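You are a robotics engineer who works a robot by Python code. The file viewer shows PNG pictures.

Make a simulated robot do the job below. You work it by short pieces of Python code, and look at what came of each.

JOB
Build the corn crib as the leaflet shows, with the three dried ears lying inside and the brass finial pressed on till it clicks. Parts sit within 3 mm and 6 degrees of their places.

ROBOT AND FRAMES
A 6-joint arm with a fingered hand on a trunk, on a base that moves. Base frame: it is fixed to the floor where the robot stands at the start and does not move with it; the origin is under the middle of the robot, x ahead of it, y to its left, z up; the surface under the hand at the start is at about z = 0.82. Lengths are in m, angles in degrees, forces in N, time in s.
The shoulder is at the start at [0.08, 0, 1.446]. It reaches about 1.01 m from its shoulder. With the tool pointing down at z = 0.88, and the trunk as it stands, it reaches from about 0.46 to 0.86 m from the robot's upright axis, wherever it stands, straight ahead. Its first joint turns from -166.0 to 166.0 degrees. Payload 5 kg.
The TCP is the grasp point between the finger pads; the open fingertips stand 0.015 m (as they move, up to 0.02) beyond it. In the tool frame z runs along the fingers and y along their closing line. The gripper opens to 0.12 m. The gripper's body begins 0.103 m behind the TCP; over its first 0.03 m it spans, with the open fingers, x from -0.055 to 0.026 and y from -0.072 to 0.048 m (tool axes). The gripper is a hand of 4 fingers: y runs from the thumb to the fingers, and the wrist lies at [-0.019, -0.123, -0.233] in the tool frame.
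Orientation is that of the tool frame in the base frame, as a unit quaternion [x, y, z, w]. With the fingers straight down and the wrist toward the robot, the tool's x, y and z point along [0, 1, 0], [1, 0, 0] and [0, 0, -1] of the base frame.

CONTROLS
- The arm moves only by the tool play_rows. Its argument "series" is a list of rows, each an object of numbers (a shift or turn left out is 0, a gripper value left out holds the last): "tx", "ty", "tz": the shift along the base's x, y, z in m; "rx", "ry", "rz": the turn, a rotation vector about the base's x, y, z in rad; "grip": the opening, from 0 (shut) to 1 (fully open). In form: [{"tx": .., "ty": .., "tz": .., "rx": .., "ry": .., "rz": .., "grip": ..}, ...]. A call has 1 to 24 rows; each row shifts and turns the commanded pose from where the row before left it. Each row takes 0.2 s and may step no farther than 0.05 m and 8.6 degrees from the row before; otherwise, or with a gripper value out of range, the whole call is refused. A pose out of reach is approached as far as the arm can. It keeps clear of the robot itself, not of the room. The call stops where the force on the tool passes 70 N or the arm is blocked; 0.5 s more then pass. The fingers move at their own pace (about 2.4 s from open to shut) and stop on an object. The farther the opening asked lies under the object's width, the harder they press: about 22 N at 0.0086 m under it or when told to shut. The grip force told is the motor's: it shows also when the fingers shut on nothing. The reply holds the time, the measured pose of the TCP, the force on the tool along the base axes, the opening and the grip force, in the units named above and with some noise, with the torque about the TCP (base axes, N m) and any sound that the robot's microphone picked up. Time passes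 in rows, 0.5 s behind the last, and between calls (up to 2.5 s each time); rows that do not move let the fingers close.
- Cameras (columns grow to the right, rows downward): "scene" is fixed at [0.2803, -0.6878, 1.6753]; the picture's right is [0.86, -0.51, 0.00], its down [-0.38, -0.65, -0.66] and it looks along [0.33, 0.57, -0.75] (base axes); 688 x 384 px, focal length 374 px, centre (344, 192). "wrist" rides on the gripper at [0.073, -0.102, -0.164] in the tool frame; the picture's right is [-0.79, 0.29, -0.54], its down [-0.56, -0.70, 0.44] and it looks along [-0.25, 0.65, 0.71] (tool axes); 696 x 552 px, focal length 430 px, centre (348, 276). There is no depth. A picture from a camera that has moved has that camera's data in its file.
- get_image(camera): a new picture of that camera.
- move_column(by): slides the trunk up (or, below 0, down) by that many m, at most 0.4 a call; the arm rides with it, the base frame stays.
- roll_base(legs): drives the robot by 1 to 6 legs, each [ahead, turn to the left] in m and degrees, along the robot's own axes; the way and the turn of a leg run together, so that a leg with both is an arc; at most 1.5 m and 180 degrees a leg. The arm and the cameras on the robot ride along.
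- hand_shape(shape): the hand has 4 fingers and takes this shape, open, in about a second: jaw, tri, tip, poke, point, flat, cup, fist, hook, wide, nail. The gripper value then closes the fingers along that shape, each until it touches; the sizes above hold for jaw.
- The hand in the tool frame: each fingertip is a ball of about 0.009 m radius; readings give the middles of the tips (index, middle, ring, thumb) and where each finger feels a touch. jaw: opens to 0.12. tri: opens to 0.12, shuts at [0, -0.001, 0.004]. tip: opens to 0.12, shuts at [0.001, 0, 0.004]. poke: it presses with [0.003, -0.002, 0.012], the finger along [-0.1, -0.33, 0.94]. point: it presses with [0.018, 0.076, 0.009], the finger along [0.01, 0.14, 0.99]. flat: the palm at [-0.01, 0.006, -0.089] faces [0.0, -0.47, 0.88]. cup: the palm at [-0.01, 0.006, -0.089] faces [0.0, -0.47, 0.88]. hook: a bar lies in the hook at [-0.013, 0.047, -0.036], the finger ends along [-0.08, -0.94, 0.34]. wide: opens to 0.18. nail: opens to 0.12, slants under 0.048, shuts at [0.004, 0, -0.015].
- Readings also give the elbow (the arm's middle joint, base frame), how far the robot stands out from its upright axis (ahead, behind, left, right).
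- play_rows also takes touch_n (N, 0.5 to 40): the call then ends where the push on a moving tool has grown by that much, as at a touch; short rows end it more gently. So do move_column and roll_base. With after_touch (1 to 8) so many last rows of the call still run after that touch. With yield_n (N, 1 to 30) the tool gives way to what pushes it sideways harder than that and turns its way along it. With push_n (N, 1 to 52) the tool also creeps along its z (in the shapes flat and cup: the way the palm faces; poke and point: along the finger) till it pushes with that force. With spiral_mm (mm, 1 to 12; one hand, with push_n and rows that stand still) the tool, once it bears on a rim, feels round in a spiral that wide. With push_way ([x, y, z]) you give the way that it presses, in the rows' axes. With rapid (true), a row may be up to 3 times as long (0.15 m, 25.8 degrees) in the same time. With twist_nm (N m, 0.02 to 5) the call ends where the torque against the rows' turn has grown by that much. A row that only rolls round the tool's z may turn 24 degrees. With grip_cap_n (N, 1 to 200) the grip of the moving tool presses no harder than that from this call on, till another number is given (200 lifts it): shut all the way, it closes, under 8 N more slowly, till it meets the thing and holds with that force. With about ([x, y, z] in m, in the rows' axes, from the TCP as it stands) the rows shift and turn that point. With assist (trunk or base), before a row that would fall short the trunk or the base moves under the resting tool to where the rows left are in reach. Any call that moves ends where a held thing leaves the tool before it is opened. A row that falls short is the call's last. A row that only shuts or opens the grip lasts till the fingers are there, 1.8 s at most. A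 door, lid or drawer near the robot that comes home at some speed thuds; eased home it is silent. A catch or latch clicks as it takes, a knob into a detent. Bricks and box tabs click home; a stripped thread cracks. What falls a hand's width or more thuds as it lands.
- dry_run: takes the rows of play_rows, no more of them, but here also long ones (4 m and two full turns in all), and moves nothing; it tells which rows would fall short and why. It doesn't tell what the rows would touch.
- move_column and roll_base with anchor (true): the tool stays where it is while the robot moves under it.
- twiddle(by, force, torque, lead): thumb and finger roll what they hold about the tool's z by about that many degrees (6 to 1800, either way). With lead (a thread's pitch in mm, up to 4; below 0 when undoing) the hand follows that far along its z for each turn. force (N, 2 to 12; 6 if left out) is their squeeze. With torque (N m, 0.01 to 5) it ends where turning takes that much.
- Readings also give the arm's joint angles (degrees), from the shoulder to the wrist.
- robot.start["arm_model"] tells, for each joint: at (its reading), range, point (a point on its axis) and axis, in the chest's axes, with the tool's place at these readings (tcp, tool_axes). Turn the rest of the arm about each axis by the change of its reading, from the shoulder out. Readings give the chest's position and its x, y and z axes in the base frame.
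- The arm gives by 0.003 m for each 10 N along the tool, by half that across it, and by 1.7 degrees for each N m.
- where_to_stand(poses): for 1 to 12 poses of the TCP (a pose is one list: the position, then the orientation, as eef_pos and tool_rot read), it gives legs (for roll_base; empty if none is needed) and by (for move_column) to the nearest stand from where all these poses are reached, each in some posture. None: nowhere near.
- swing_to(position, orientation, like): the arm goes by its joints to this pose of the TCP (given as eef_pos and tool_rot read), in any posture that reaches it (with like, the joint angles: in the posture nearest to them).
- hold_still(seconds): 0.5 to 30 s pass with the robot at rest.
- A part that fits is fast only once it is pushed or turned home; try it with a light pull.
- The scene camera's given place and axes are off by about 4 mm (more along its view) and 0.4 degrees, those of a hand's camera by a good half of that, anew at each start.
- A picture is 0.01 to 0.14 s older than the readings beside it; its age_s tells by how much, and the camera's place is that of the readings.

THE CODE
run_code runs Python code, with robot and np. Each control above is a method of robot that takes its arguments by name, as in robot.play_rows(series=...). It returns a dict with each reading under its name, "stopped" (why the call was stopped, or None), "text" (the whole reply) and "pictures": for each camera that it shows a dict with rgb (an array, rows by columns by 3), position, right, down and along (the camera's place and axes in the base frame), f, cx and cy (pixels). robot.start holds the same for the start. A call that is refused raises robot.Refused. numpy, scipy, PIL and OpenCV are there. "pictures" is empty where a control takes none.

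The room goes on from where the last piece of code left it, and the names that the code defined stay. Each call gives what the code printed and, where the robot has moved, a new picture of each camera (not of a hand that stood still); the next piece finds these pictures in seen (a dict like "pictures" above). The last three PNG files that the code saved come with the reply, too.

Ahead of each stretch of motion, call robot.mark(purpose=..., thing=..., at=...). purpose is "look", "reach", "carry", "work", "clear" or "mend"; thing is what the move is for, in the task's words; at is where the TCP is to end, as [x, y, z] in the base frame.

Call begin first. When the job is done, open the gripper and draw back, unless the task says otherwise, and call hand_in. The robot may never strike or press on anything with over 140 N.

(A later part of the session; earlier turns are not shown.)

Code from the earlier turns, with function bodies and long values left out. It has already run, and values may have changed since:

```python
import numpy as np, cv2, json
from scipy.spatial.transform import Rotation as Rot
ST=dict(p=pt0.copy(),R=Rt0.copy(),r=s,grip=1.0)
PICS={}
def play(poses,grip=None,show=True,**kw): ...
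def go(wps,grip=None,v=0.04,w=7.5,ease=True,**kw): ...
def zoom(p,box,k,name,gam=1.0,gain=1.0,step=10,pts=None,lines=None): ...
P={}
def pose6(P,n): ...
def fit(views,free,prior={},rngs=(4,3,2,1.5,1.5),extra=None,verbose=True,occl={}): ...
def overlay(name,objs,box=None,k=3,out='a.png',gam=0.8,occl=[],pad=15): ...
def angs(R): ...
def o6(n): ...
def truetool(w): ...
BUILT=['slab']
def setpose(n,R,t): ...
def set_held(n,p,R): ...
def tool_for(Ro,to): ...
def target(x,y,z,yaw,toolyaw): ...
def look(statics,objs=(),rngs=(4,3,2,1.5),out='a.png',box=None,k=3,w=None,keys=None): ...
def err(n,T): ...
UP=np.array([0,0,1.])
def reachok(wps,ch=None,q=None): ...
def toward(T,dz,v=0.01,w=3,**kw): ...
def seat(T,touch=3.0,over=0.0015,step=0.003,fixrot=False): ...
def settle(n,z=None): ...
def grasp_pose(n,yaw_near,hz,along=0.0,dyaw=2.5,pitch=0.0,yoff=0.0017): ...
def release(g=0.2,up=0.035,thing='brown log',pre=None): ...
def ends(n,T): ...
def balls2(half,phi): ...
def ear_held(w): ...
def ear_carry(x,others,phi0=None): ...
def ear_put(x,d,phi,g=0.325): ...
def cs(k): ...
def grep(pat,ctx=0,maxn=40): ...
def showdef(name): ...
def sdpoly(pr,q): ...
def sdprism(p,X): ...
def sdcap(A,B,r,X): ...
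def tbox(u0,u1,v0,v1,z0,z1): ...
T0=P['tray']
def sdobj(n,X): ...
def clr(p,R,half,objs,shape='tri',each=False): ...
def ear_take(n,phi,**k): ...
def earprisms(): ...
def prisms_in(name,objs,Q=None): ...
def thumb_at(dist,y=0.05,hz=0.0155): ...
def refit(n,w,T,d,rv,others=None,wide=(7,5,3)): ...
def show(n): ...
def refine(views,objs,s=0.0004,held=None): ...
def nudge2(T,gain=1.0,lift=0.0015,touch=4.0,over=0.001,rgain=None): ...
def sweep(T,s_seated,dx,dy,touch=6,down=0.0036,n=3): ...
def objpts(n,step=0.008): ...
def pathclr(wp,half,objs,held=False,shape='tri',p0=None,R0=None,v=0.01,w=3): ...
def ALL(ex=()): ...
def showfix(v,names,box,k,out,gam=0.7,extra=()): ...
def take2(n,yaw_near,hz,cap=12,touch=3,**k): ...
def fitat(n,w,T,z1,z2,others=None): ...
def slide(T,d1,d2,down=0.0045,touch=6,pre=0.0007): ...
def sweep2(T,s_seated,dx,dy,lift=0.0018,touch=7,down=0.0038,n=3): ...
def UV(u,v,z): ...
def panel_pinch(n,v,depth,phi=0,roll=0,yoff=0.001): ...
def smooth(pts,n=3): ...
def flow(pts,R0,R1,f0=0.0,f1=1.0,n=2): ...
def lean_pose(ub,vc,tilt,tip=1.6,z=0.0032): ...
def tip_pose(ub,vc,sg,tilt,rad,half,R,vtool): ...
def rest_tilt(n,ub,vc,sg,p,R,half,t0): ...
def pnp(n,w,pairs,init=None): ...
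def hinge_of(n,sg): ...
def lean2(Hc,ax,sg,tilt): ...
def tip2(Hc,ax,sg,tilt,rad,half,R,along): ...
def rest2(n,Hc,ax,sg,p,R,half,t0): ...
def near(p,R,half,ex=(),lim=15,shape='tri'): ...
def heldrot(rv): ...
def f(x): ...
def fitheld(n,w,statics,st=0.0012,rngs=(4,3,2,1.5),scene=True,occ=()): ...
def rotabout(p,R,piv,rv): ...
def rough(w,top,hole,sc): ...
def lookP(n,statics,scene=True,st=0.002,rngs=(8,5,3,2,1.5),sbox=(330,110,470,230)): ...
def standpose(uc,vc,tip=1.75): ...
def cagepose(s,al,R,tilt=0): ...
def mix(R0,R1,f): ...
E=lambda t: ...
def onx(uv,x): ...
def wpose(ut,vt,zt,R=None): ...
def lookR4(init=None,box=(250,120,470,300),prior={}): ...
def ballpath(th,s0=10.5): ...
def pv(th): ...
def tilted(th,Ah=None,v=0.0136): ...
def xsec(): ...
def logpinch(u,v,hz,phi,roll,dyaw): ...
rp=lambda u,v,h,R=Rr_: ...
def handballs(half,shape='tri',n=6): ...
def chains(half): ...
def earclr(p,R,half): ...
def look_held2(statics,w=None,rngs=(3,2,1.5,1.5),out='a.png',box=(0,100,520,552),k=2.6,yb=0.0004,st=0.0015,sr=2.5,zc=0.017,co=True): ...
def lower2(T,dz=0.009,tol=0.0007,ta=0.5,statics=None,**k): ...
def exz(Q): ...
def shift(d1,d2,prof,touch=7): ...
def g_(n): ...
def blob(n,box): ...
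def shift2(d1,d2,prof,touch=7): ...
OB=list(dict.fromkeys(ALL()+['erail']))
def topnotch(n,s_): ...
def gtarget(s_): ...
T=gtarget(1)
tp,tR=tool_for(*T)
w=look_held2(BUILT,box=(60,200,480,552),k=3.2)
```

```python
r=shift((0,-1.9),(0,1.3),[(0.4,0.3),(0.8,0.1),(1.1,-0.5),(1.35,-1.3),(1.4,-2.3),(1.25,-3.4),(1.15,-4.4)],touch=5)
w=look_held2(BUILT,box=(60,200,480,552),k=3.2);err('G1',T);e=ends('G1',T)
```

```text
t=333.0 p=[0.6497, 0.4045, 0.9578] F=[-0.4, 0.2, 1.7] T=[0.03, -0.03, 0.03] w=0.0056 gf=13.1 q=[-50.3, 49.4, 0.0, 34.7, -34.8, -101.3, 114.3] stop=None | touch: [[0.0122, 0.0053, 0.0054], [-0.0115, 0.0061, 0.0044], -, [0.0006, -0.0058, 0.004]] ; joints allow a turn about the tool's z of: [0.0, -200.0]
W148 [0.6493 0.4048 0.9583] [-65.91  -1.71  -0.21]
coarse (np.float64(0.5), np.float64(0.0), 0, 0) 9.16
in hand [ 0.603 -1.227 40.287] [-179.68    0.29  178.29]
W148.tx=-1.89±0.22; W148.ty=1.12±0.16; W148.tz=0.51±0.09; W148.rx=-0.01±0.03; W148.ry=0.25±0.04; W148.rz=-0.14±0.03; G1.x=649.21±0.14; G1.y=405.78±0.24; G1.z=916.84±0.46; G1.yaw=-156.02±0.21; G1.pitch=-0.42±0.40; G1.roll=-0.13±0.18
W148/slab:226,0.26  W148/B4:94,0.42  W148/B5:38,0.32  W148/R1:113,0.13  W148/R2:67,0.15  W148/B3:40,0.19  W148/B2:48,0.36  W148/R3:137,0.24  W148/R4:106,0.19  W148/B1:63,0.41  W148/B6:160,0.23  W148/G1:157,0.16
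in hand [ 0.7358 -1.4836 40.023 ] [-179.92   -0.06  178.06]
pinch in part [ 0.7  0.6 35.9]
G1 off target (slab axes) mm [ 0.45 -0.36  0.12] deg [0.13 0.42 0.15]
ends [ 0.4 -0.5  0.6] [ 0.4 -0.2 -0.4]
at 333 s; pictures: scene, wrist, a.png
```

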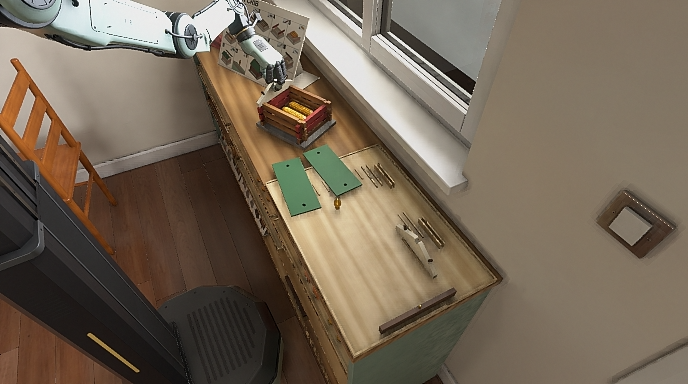

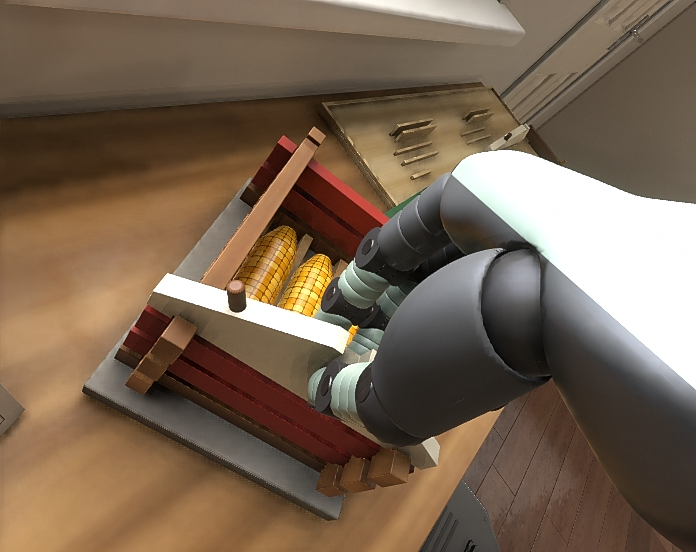

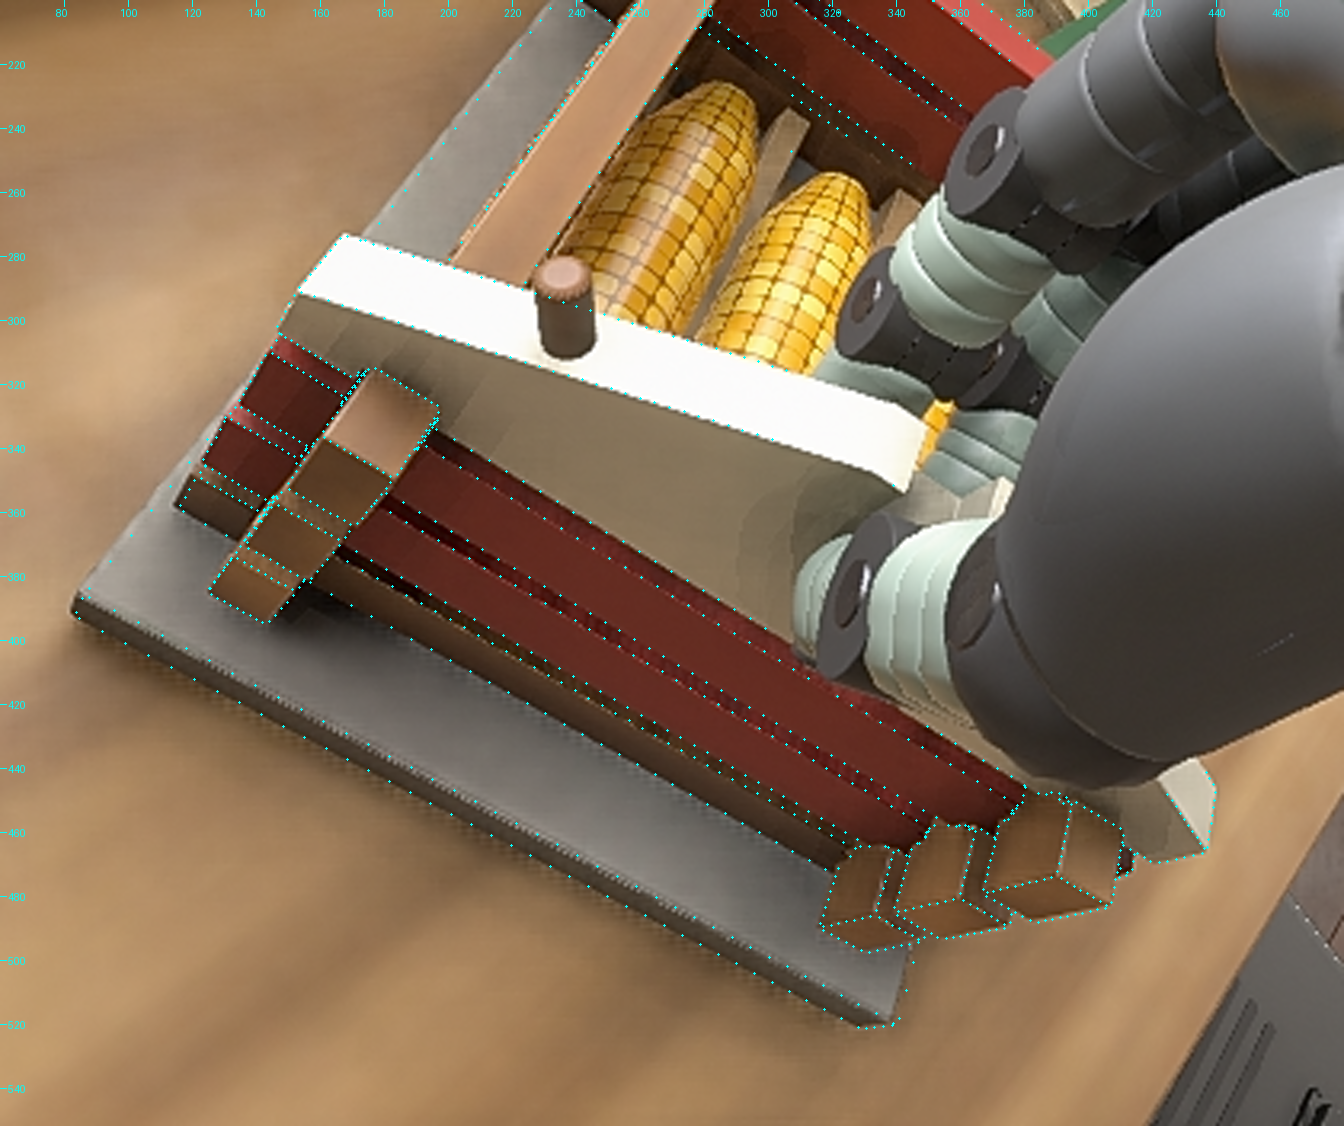

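```python
settle('G1',T[1][2])
r=release(g=0.2,up=0.042,thing='gable')
w=look(BUILT[:-1],['G1'],box=(60,200,520,552),k=3,keys=o6('G1'));err('G1',T);e=ends('G1',T);print(BUILT)
```

```text
t=335.6 p=[0.6482, 0.4044, 0.9991] F=[-0.6, -0.5, 0.5] T=[-0.01, -0.01, 0.0] w=0.0221 gf=0.1 q=[-50.3, 47.4, 0.0, 45.7, -36.1, -108.6, 109.0] stop=None | joints allow a turn about the tool's z of: [10.0, -210.0]
W149 [0.6479 0.4051 0.999 ] [-65.88  -1.63  -0.2 ]
W149.tx=-1.55±0.30; W149.ty=0.66±0.22; W149.tz=0.88±0.11; W149.rx=0.01±0.03; W149.ry=0.30±0.05; W149.rz=-0.09±0.03; G1.x=649.08±0.11; G1.y=406.01±0.18; G1.z=917.24±0.36; G1.yaw=-156.01±0.09; G1.pitch=-0.37±0.17; G1.roll=0.16±0.14
W149/slab:241,0.30  W149/B4:39,0.35  W149/B5:35,0.47  W149/R1:106,0.15  W149/R2:64,0.18  W149/B3:30,0.19  W149/B2:45,0.38  W149/R3:121,0.18  W149/R4:102,0.10  W149/B1:54,0.35  W149/B6:149,0.22  W149/G1:197,0.16
G1 off target (slab axes) mm [ 0.42 -0.1   0.52] deg [-0.16  0.37  0.15]
ends [ 0.4 -0.3  1. ] [0.4 0.1 0.1]
['slab', 'B4', 'B5', 'R1', 'R2', 'B3', 'B2', 'R3', 'R4', 'B1', 'B6', 'G1']
at 336 s; pictures: scene, wrist, a.png
```

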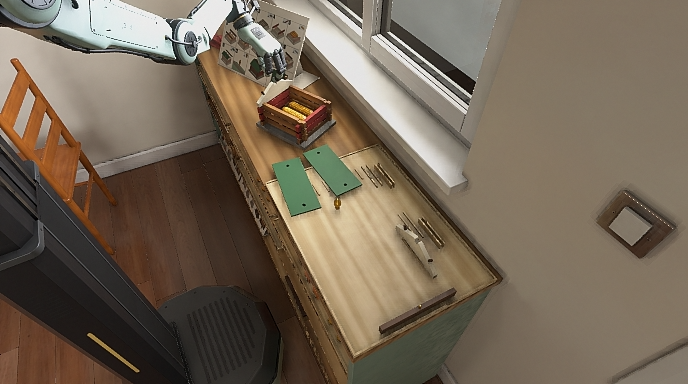

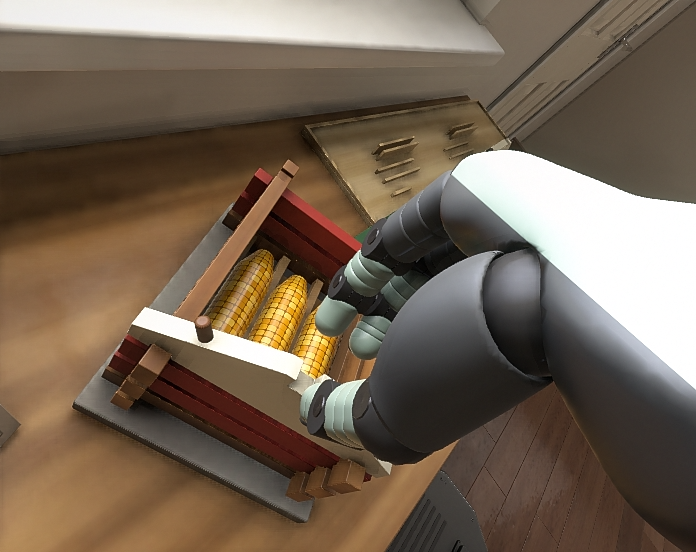

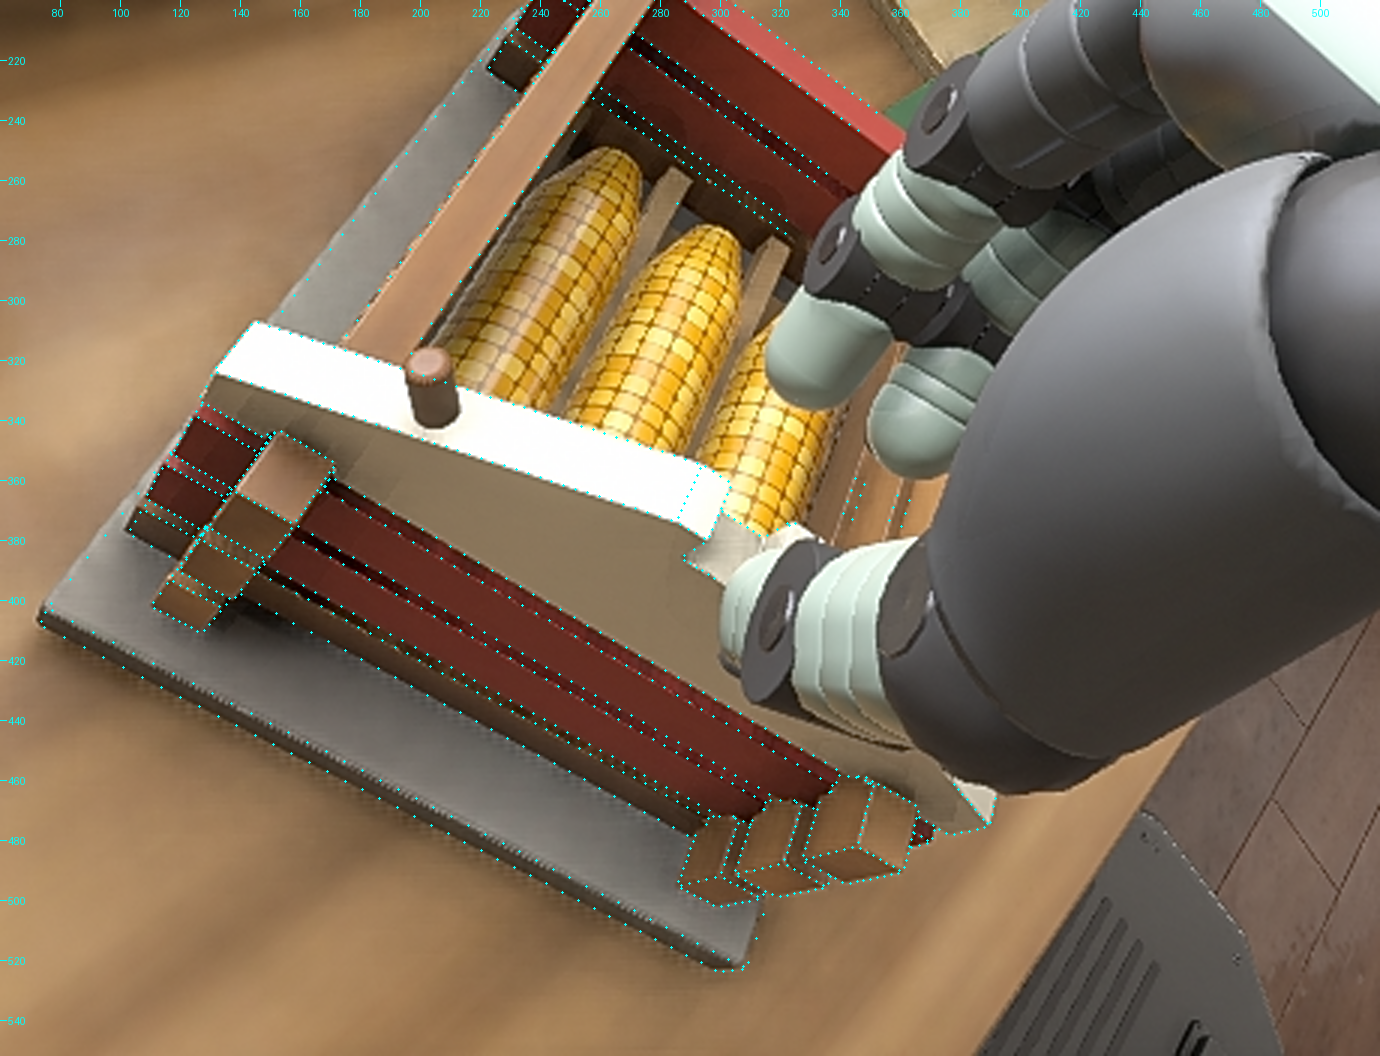

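```python
settle('G1',T[1][2]+0.0002)
gp,gR=grasp_pose('G2',0,0.040,dyaw=1.0,pitch=2.0);p0=ST['p'].copy();hv=gp+UP*0.038
wp=flow([p0,np.r_[0.66,0.33,0.999],np.r_[0.70,0.0,0.975],np.r_[hv[0]-0.003,hv[1]+0.04,0.945],hv],ST['R'],gR,0.03,0.8)
ok=reachok(wp+[(gp,gR)]);o=pathclr(wp,20,OB);print(near(gp,gR,20,lim=20))
if ok and min(v[0] for v in o.values())>8:
    robot.mark(purpose='reach',thing='gable',at=gp.tolist());go(wp,grip=0.2)
    b4=[P['G2.'+k] for k in('x','y','yaw')]
    w=look([],['G2'],box=(0,100,620,552),k=2.2);print(w,b4,[P['G2.'+k] for k in('x','y','yaw')])
```

```text
ik err 0.0 qmin [ -48.   10.   58.  -40. -111.  -40.] qmax [ 36.  41. 105.  22. -60. 101.] end [ 36.  29.  59.  22. -60. -40.]
hand {'G1': (10.5, 0.01), 'G2': (13.2, 1.0)}
{'G2': 3.8}
t=340.0 p=[0.725, -0.3208, 0.9069] F=[0.3, -0.8, 0.0] T=[-0.02, -0.05, -0.03] w=0.0221 gf=0.1 q=[36.5, 28.5, 0.0, 66.2, 21.1, -66.7, -37.8] stop=None | joints allow a turn about the tool's z of: [110.0, -40.0]
W150 [ 0.725  -0.3199  0.9077] [-2.14  2.17  0.73]
W150.tx=0.26±0.71; W150.ty=-0.21±0.74; W150.tz=-0.37±0.59; W150.rx=0.05±0.12; W150.ry=0.03±0.12; W150.rz=0.02±0.13; G2.x=723.38±0.95; G2.y=-319.37±0.96; G2.yaw=-93.13±0.16
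W150/G2:184,0.13
W150 [0.723522644135899, -0.3189216106073429, -92.99263345603289] [0.7233813999771589, -0.3193662124255694, -93.12572402008388]
at 340 s; pictures: scene, wrist, a.png
```

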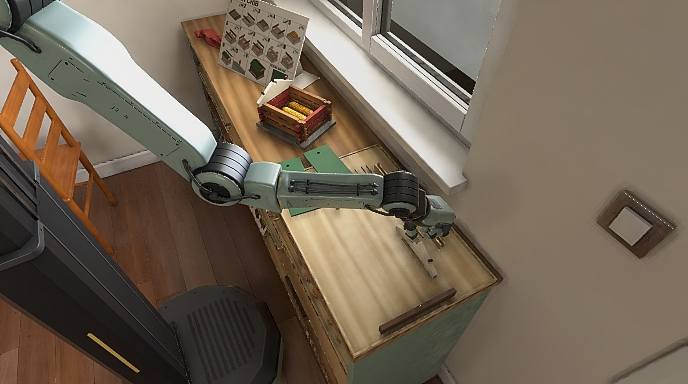

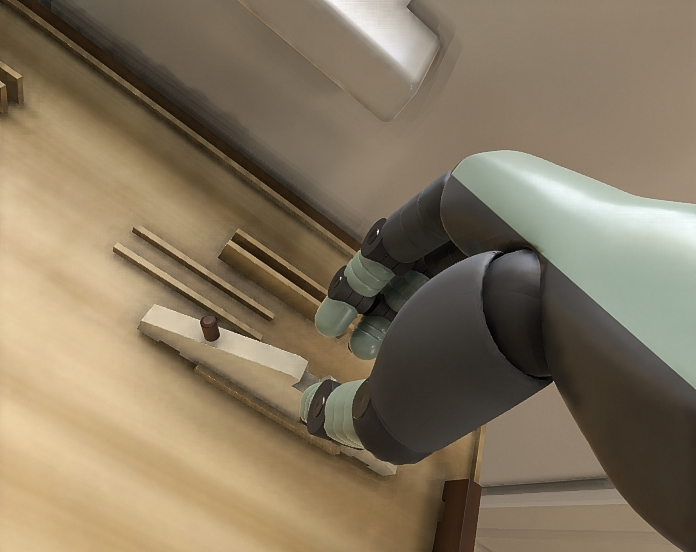

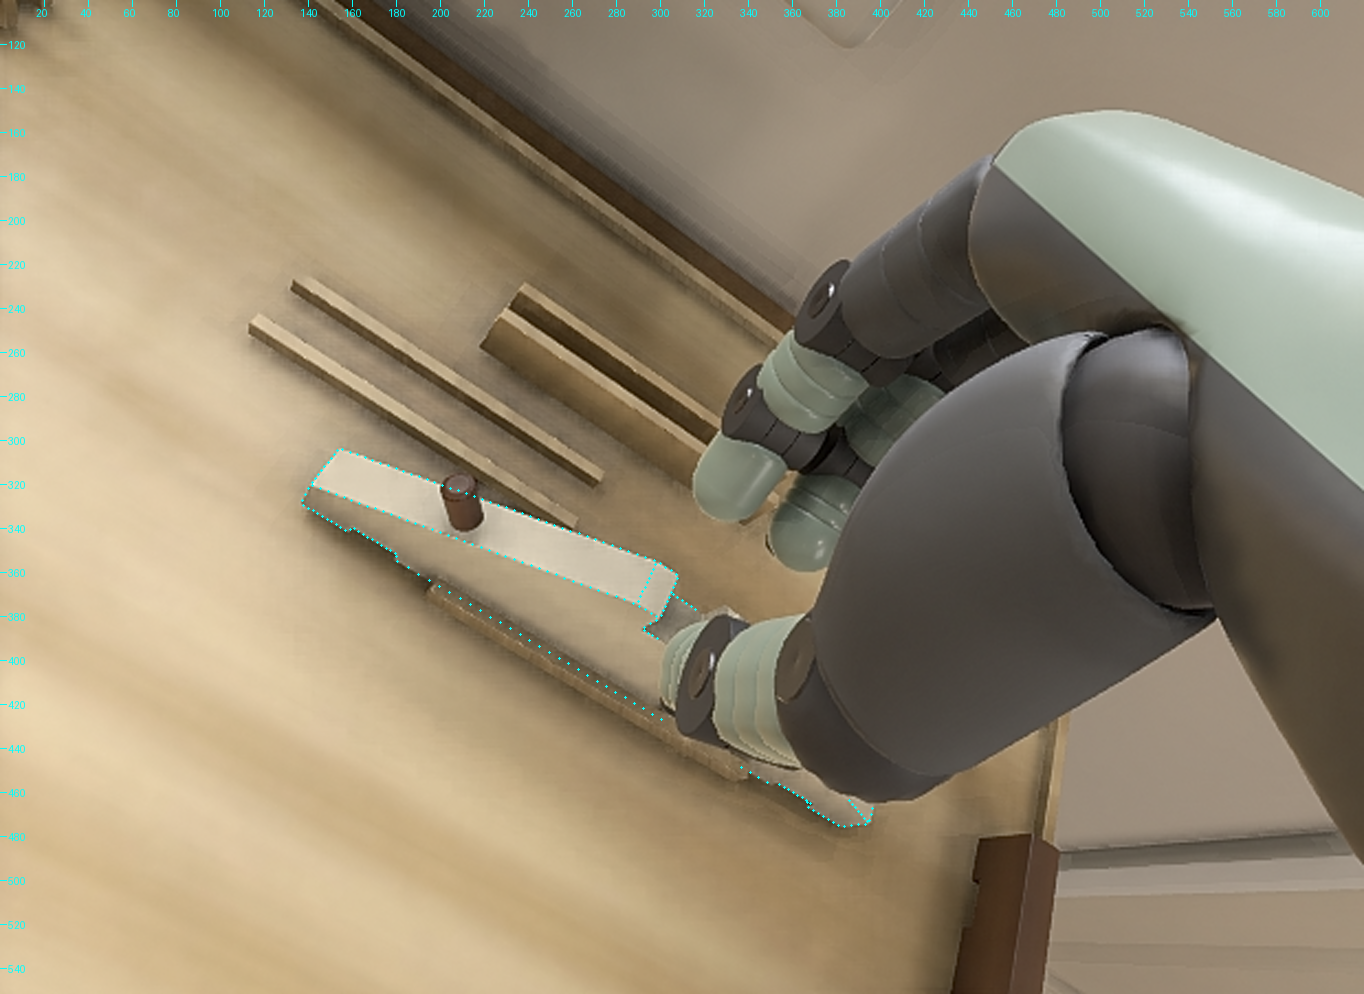

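```python
w=take2('G2',0,0.040,cap=13,dyaw=1.0,pitch=1.0,yoff=0.0002)
w=look_held2([],w=w,co=False,box=(0,100,620,552),k=2.2) if False else w
n='G2';pv=None
fit({w:['G2']},o6('G2'),{'G2.z':(T0,0.0005)},rngs=(4,3,2,1.5));ST['p'],ST['R']=truetool(w);set_held('G2',ST['p'],ST['R']);overlay(w,['G2'],box=(0,100,620,552),k=2.2)
T=gtarget(-1);tp,tR=tool_for(*T);print(tp,angs(tR))
p0=ST['p'].copy();hv=tp+UP*0.016
wp=[(p0+UP*0.015,ST['R'])]+flow([p0+UP*0.015,p0+UP*0.06,np.r_[0.72,-0.2,0.975],np.r_[0.715,0.05,0.985],np.r_[hv[0],hv[1]-0.02,0.988],hv],ST['R'],tR,0.15,0.85)
print(reachok(wp+[(tp,tR)]));o=pathclr(wp,15,[n for n in OB if n!='G2'],held=True);print(near(tp,tR,21,ex=['G2'],lim=40))
```

```text
t=341.9 p=[0.7262, -0.3188, 0.8663] F=[0.0, 0.2, -0.4] T=[0.01, 0.0, -0.02] w=0.0221 gf=0.1 q=[36.2, 28.0, 0.0, 59.8, 22.1, -58.8, -41.0] stop=None | joints allow a turn about the tool's z of: [110.0, -30.0]
t=343.0 p=[0.7261, -0.3189, 0.8666] F=[-0.1, -0.1, 0.5] T=[0.0, 0.0, -0.01] w=0.0052 gf=12.6 q=[36.2, 27.9, 0.0, 60.0, 22.1, -58.8, -41.0] stop=None | mean force: [-0.08, -0.03, 0.25] ; touch: [[0.0116, 0.005, 0.0051], [-0.0114, 0.0048, 0.0045], -, [-0.0004, -0.0068, 0.0038]] ; joints allow a turn about the tool's z of: [110.0, -30.0]
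W151 [ 0.7261 -0.3174  0.8671] [-2.07  1.16 -0.49]
in hand [-1.7068 -1.8787 38.8486] [-178.95   -0.51 -178.85]
G2.x=668.54±0.66; G2.y=-299.70±3.03; G2.z=828.09±0.50; G2.yaw=-98.36±1.25; G2.pitch=-15.35±5.11; G2.roll=33.04±0.90
W151/G2:11,0.11
in hand [ 15.974  -57.3797  40.0565] [-173.41   14.74 -145.83]
top notches [ 67.1502 -86.1228  82.479 ] [-68.8588 -85.2123  82.3055] -0.38
[0.7284 0.1797 0.9138] [-58.63  32.27  18.87]
ik err 0.0 qmin [-14.  17.  63.  -1. -98. -39.] qmax [ 36.  27.  98.  21. -61.  83.] end [-14.  20.  82.  -1. -86.  83.]
True
hand {}
held {'R4': (22.1, 1.0), 'B1': (8.2, 1.0), 'B6': (8.1, 1.0), 'floor': (-13.3, 0.0), 'table': (-12.5, 0.0)}
{'R4': 33.4}
at 343 s; pictures: scene, wrist, a.png
```

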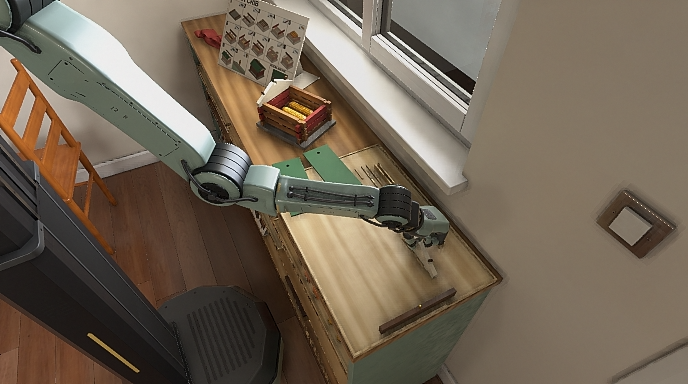

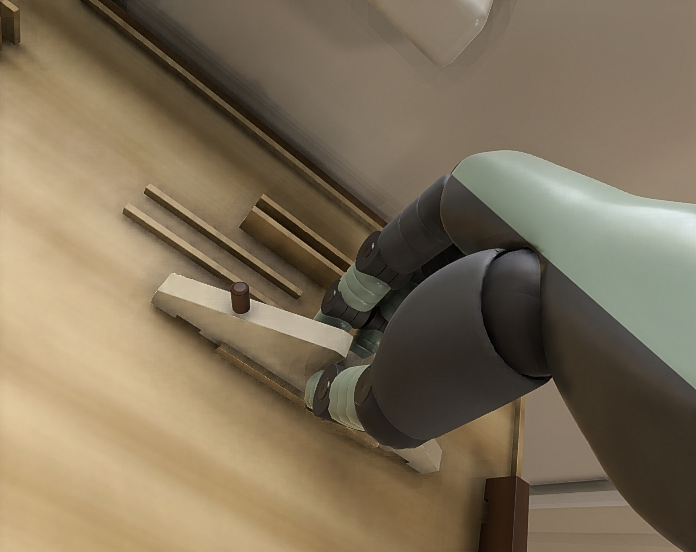

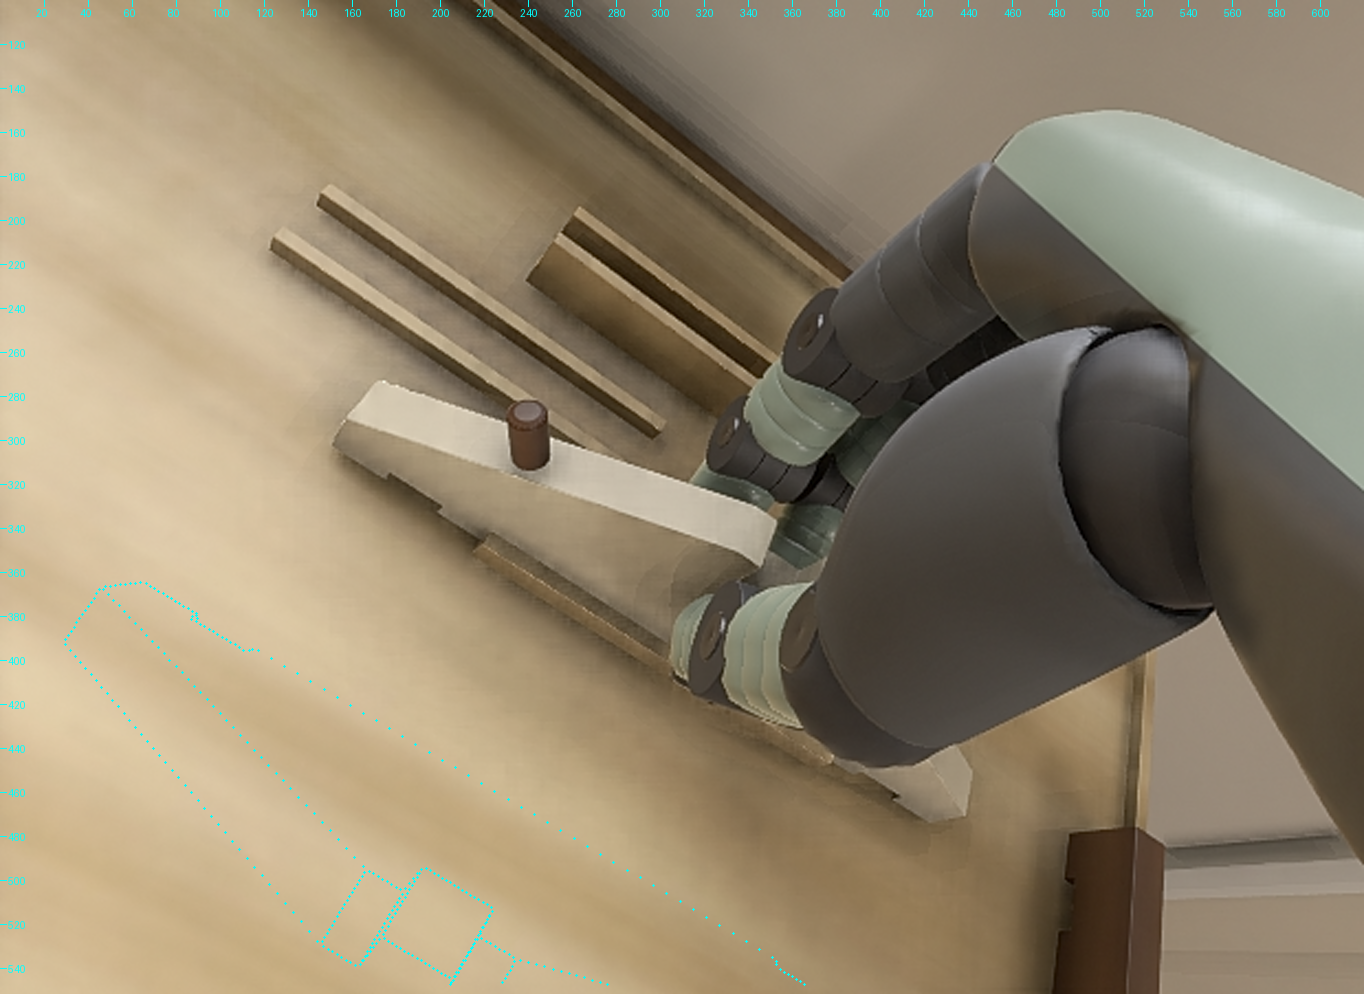

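```python
P.update({'G2.x':0.72338,'G2.y':-0.31937,'G2.yaw':-93.13,'G2.z':T0,'G2.pitch':0.,'G2.roll':0.})
p_,R_=truetool(w);setpose('G2',R_@Rot.from_euler('ZYX',[-178.5,0,178.5],degrees=True).as_matrix(),p_+R_@np.array([0,-0.0015,0.039]))
fit({w:['G2']},o6('G2'),{'G2.z':(T0,0.0005)},rngs=(4,3,2,1.5));ST['p'],ST['R']=truetool(w);set_held('G2',ST['p'],ST['R']);overlay(w,['G2'],box=(100,200,520,552),k=2.5)
T=gtarget(-1);tp,tR=tool_for(*T);print(tp,angs(tR))
p0=ST['p'].copy();hv=tp+UP*0.016
wp=[(p0+UP*0.015,ST['R'])]+flow([p0+UP*0.015,p0+UP*0.06,np.r_[0.72,-0.2,0.975],np.r_[0.715,0.05,0.985],np.r_[hv[0],hv[1]-0.02,0.988],hv],ST['R'],tR,0.15,0.85)
print(reachok(wp+[(tp,tR)]));o=pathclr(wp,15,[n for n in OB if n!='G2'],held=True);print(near(tp,tR,21,ex=['G2'],lim=40))
```

```text
G2.x=723.29±0.20; G2.y=-318.34±0.09; G2.z=828.29±0.38; G2.yaw=-92.97±0.16; G2.pitch=0.10±0.34; G2.roll=-1.94±0.19
W151/G2:167,0.15
in hand [-0.6803 -2.0076 38.8822] [-179.11   -0.61  179.21]
top notches [ 67.1502 -86.1228  82.479 ] [-68.8588 -85.2123  82.3055] -0.38
[0.7196 0.2498 0.9556] [-65.27  -0.78  -0.62]
ik err 0.0 qmin [ -36.   14.   59.  -39. -106.  -39.] qmax [ 36.  36. 100.  21. -61.  95.] end [ -36.   36.   59.  -38. -102.   95.]
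True
hand {}
held {'R4': (22.1, 1.0), 'B1': (8.2, 1.0), 'B6': (8.1, 1.0), 'floor': (9.5, 0.0), 'table': (13.8, 0.0)}
{'R4': 30.9}
at 343 s; pictures: a.png
```

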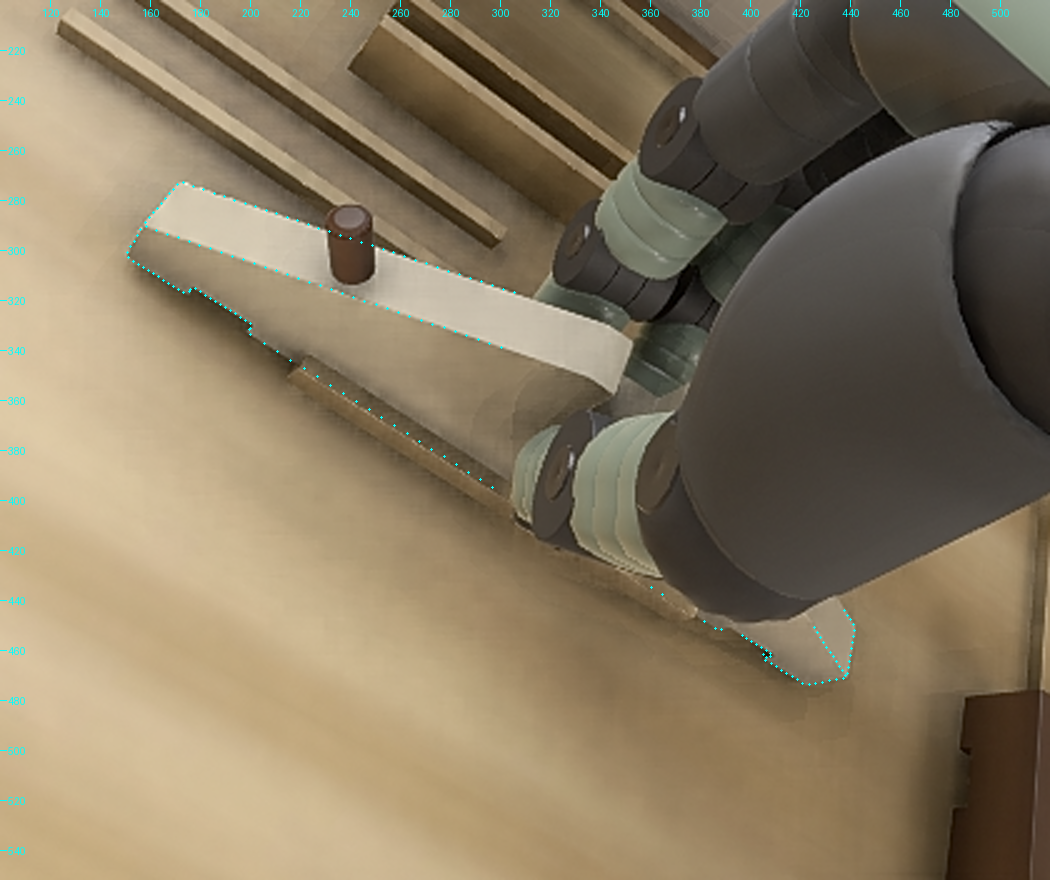

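```python
robot.mark(purpose='carry',thing='gable',at=tp.tolist());go(wp,v=0.035,w=6)
w=look_held2(BUILT,box=(0,150,520,552),k=2.6);err('G2',T);e=ends('G2',T)
```

```text
t=347.5 p=[0.7197, 0.2492, 0.9707] F=[0.2, 0.6, -0.6] T=[0.0, -0.04, 0.01] w=0.0046 gf=12.9 q=[-35.6, 36.0, 0.0, 62.7, -38.4, -103.9, 92.7] stop=None | touch: [[0.0115, 0.0043, 0.0053], [-0.0105, 0.004, 0.005], -, [0.001, -0.0066, 0.0042]] ; joints allow a turn about the tool's z of: [40.0, -200.0]
W152 [0.7194 0.25   0.9709] [-65.14  -1.05  -0.62]
coarse (np.float64(-1.0), np.float64(1.0), 0.001, 0) 8.65
in hand [ 0.8848 -2.0059 38.8889] [179.9   -1.61 179.2 ]
W152.tx=-0.27±0.24; W152.ty=0.18±0.27; W152.tz=0.31±0.18; W152.rx=-0.20±0.06; W152.ry=0.01±0.05; W152.rz=-0.00±0.04; G2.x=718.44±0.14; G2.y=251.44±0.25; G2.z=931.26±0.47; G2.yaw=-155.00±0.20; G2.pitch=0.52±0.38; G2.roll=-0.75±0.19
W152/slab:114,0.25  W152/B4:37,0.64  W152/B5:45,0.11  W152/R2:109,0.17  W152/B3:20,0.18  W152/B2:71,0.35  W152/R4:140,0.21  W152/B1:117,0.10  W152/B6:89,0.16  W152/G2:164,0.15
in hand [ 0.5364 -1.8089 39.006 ] [179.75  -1.2  178.35]
pinch in part [-0.2  0.6 34.8]
G2 off target (slab axes) mm [ 0.71  0.52 14.53] deg [ 0.76 -0.52  1.17]
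ends [ 0.7 -0.9 13.9] [ 0.7  1.9 15.1]
at 348 s; pictures: scene, wrist, a.png
```

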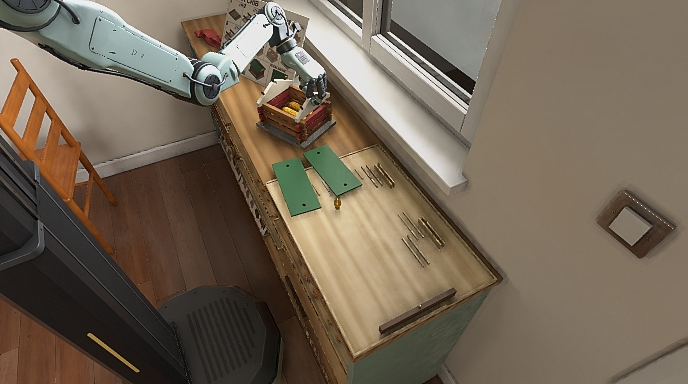

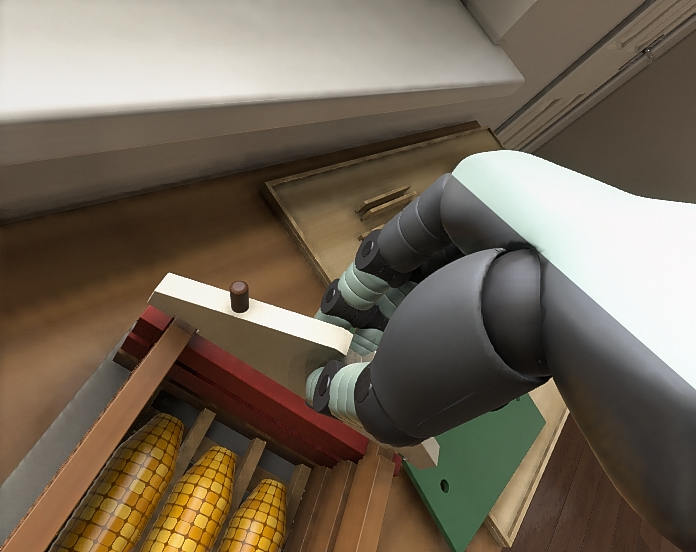

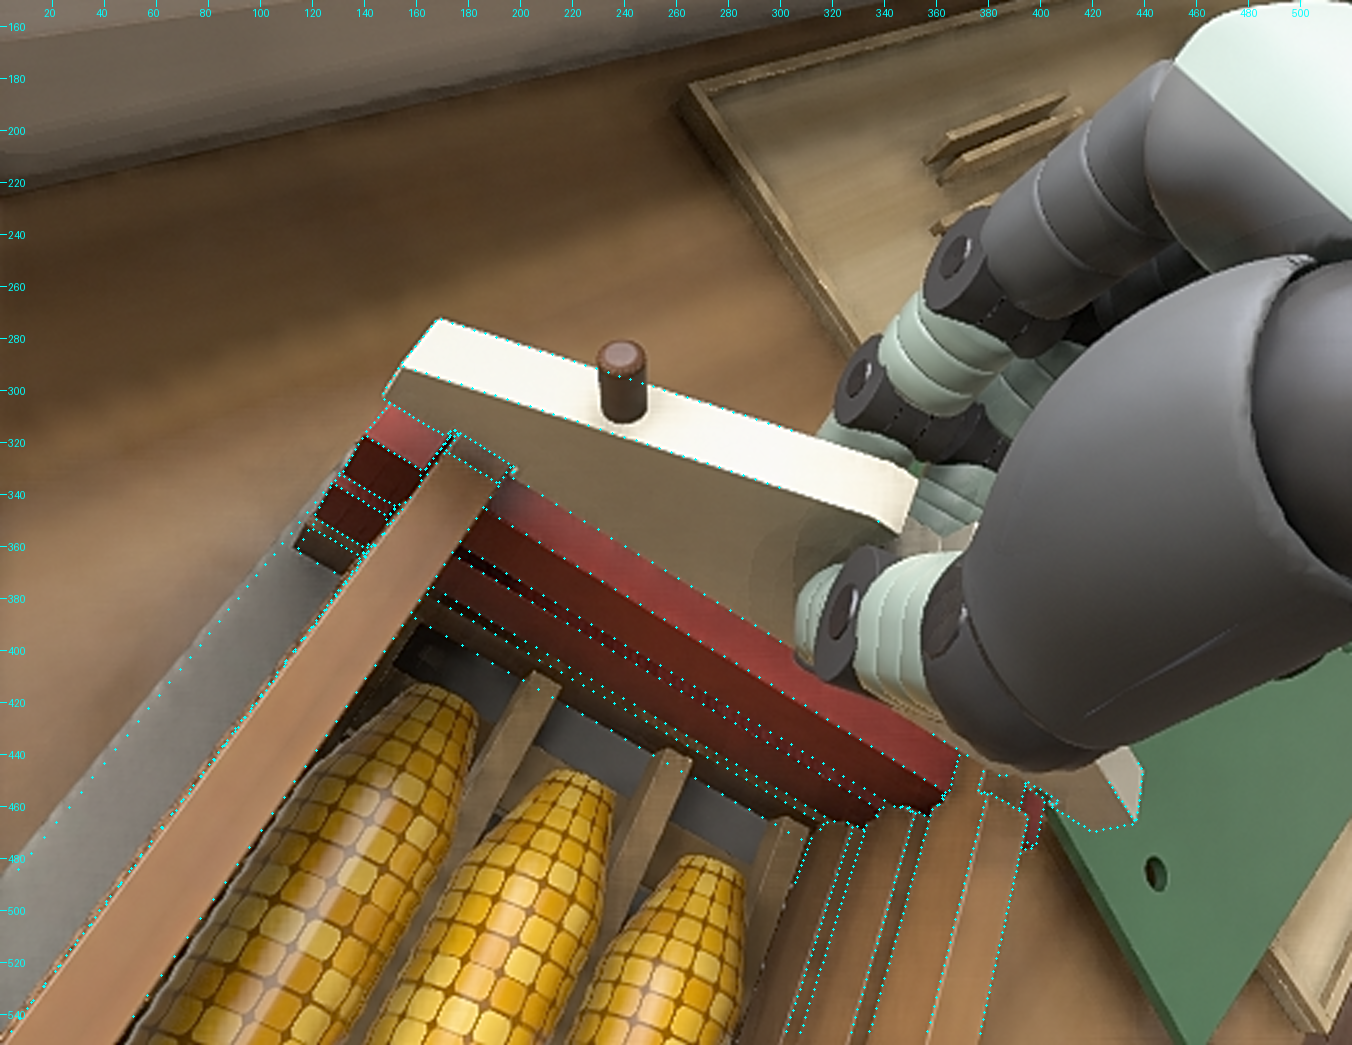

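```python
refine({w:BUILT,'W149':BUILT},['B1','B6'],s=0.0003,held={w:['G2']})
w=look_held2(BUILT,w=w,co=False,out=None);T=gtarget(-1);err('G2',T);e=ends('G2',T)
tp,tR=tool_for(*T);r=play([(tp+UP*z,tR) for z in(0.0115,0.0095,0.0075,0.005,0.0025,0.0005,-0.0012)],touch_n=3)
w=look_held2(BUILT,box=(60,200,480,552),k=3.2);err('G2',T);e=ends('G2',T)
```

```text
B1 [-68.74  84.77  64.86] [-69.08 -85.27  64.86]
B6 [67.53 83.9  65.04] [ 67.12 -86.14  65.04]
W152.tx=-0.22±0.23; W152.ty=0.19±0.26; W152.tz=0.30±0.18; W152.rx=-0.19±0.06; W152.ry=-0.01±0.05; W152.rz=0.00±0.04; G2.x=718.50±0.14; G2.y=251.45±0.24; G2.z=931.23±0.46; G2.yaw=-154.99±0.20; G2.pitch=0.53±0.38; G2.roll=-0.76±0.19
W152/slab:111,0.27  W152/B4:78,0.52  W152/B5:45,0.21  W152/R2:109,0.17  W152/B3:17,0.10  W152/B2:71,0.31  W152/R4:142,0.22  W152/B1:117,0.10  W152/B6:89,0.12  W152/G2:164,0.15
in hand [ 0.5351 -1.8017 39.0234] [179.76  -1.19 178.35]
pinch in part [-0.2  0.6 34.9]
top notches [ 67.3434 -86.1402  82.479 ] [-68.7979 -85.2694  82.3055] -0.37
G2 off target (slab axes) mm [ 0.64  0.55 14.51] deg [ 0.76 -0.53  1.16]
ends [ 0.7 -0.8 13.9] [ 0.6  1.9 15.1]
t=349.3 p=[0.7177, 0.2501, 0.9569] F=[-0.2, 0.6, -0.1] T=[0.0, -0.01, -0.02] w=0.0047 gf=13.3 q=[-36.0, 36.8, 0.0, 58.5, -38.7, -102.6, 95.4] stop=None | touch: [[0.0118, 0.0047, 0.0051], [-0.0116, 0.0042, 0.0043], -, [0.0012, -0.0068, 0.0039]] ; joints allow a turn about the tool's z of: [30.0, -190.0]
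W153 [0.7178 0.2506 0.9567] [-66.07  -1.99  -1.12]
coarse (np.float64(0.0), np.float64(0.0), 0, 0) 8.83
in hand [ 0.5351 -1.8017 39.0234] [179.76  -1.19 178.35]
W153.tx=-0.45±0.21; W153.ty=-0.28±0.26; W153.tz=0.23±0.18; W153.rx=-0.11±0.06; W153.ry=-0.01±0.05; W153.rz=0.09±0.04; G2.x=717.58±0.13; G2.y=251.01±0.25; G2.z=917.17±0.45; G2.yaw=-156.22±0.21; G2.pitch=-0.18±0.37; G2.roll=0.35±0.19
W153/slab:102,0.31  W153/B4:78,0.25  W153/B5:41,0.62  W153/R2:110,0.15  W153/B3:80,0.71  W153/B2:74,0.37  W153/R4:109,0.24  W153/B1:106,0.16  W153/B6:98,0.14  W153/G2:148,0.12
in hand [ 0.3675 -1.6805 39.0716] [-179.98   -0.9   178.42]
pinch in part [-0.2  0.5 34.9]
G2 off target (slab axes) mm [-0.38  0.53  0.45] deg [-0.35  0.18 -0.07]
ends [-0.4  0.6  0.7] [-0.4  0.4  0.2]
at 349 s; pictures: scene, wrist, a.png
```

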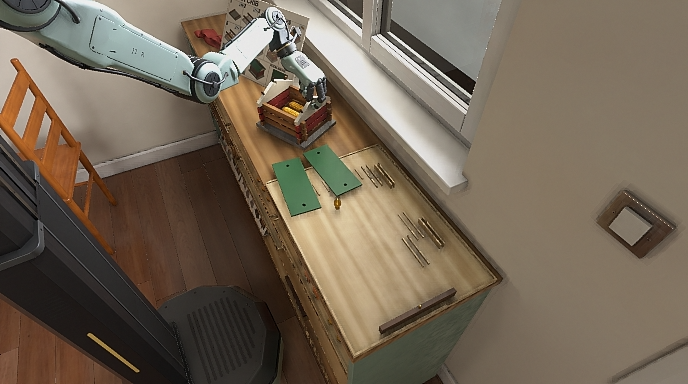

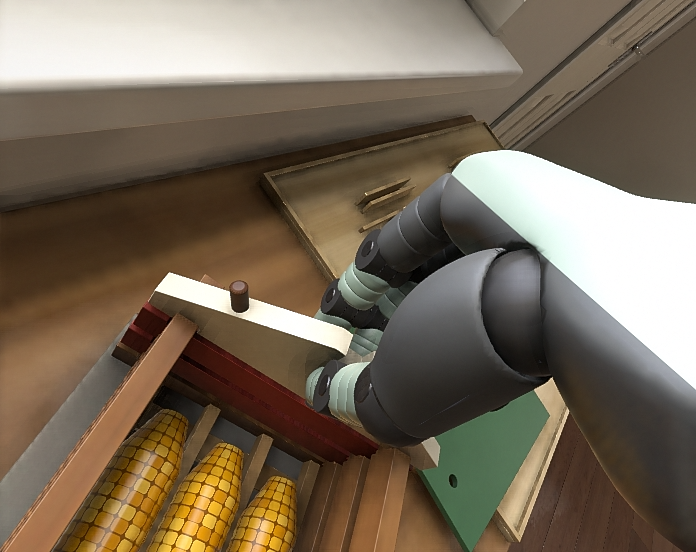

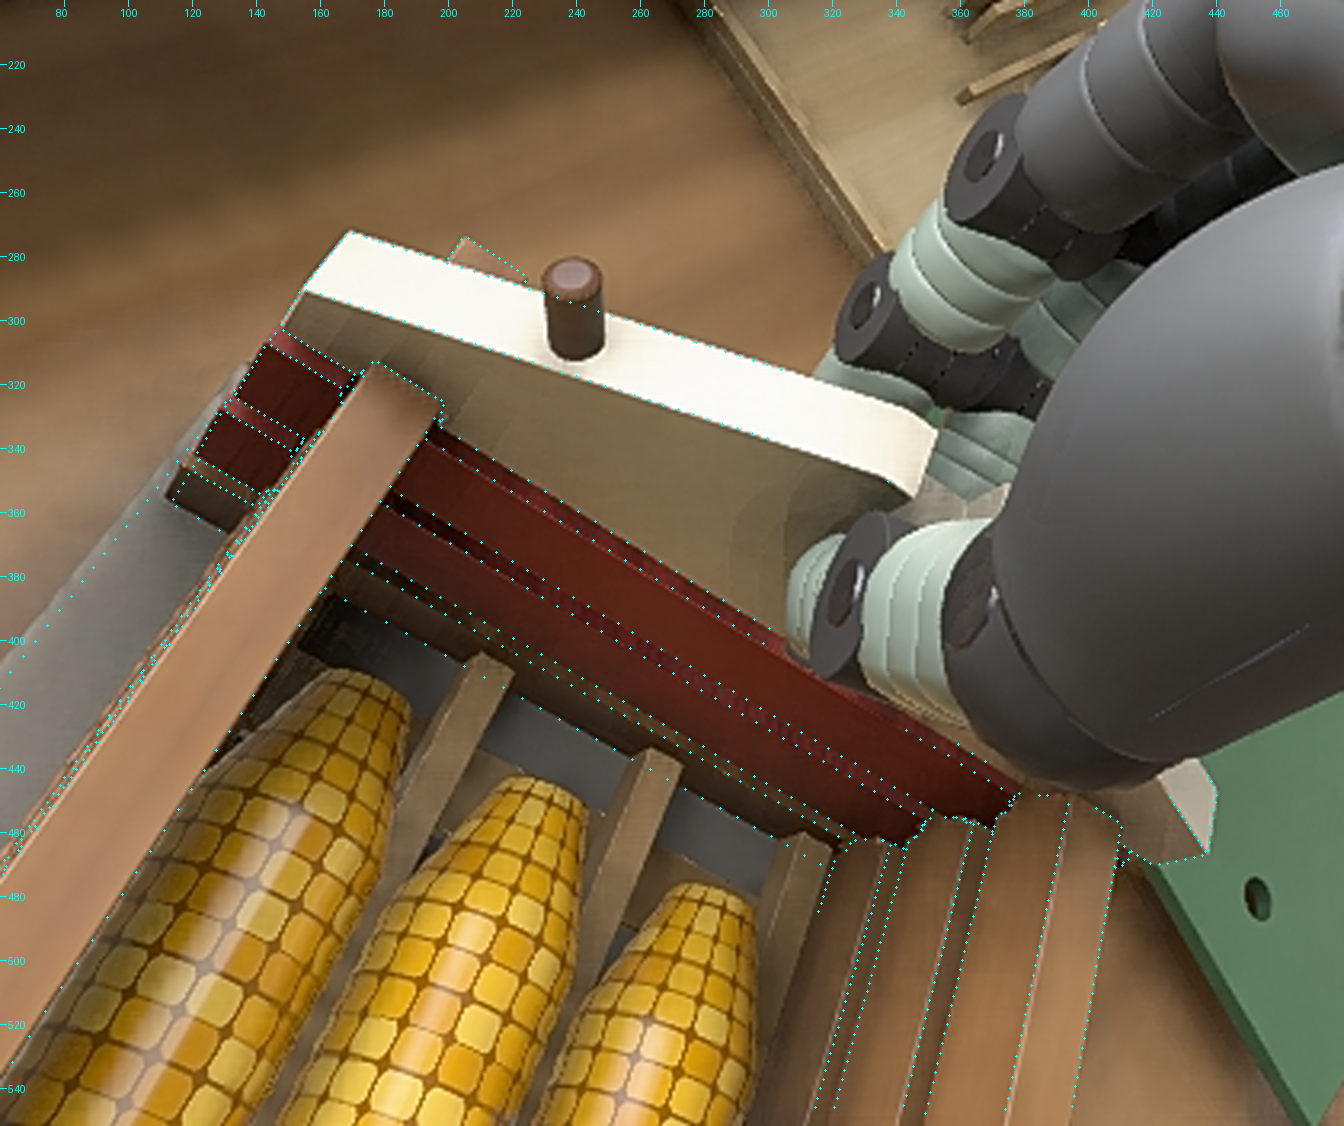

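```python
r=release(g=0.2,up=0.043,thing='gable',pre=[(ST['p']-UP*0.0006,ST['R'].copy())])
settle('G2',T[1][2])
w=look(BUILT[:-1],['G2'],box=(60,200,520,552),k=3,keys=o6('G2'));err('G2',T);e=ends('G2',T);print(BUILT)
```

```text
t=352.1 p=[0.7185, 0.2495, 0.9982] F=[0.4, -0.4, -0.4] T=[-0.04, 0.01, -0.02] w=0.0222 gf=0.0 q=[-36.0, 37.0, 0.0, 65.1, -39.9, -107.8, 91.0] stop=None | joints allow a turn about the tool's z of: [40.0, -200.0]
W154 [0.7181 0.25   0.9983] [-66.13  -1.93  -1.1 ]
W154.tx=-0.50±0.27; W154.ty=-0.13±0.30; W154.tz=-0.13±0.21; W154.rx=-0.14±0.06; W154.ry=-0.03±0.05; W154.rz=-0.04±0.04; G2.x=717.55±0.11; G2.y=251.19±0.20; G2.z=917.45±0.36; G2.yaw=-156.14±0.09; G2.pitch=-0.12±0.16; G2.roll=-0.04±0.16
W154/slab:106,0.23  W154/B4:66,0.37  W154/B5:42,0.26  W154/R2:104,0.13  W154/B3:37,0.62  W154/B2:67,0.19  W154/R4:104,0.21  W154/B1:107,0.13  W154/B6:94,0.13  W154/G2:190,0.17
G2 off target (slab axes) mm [-0.33  0.7   0.73] deg [0.04 0.12 0.01]
ends [-0.3  0.7  0.9] [-0.3  0.7  0.6]
['slab', 'B4', 'B5', 'R1', 'R2', 'B3', 'B2', 'R3', 'R4', 'B1', 'B6', 'G1', 'G2']
at 352 s; pictures: scene, wrist, a.png
```

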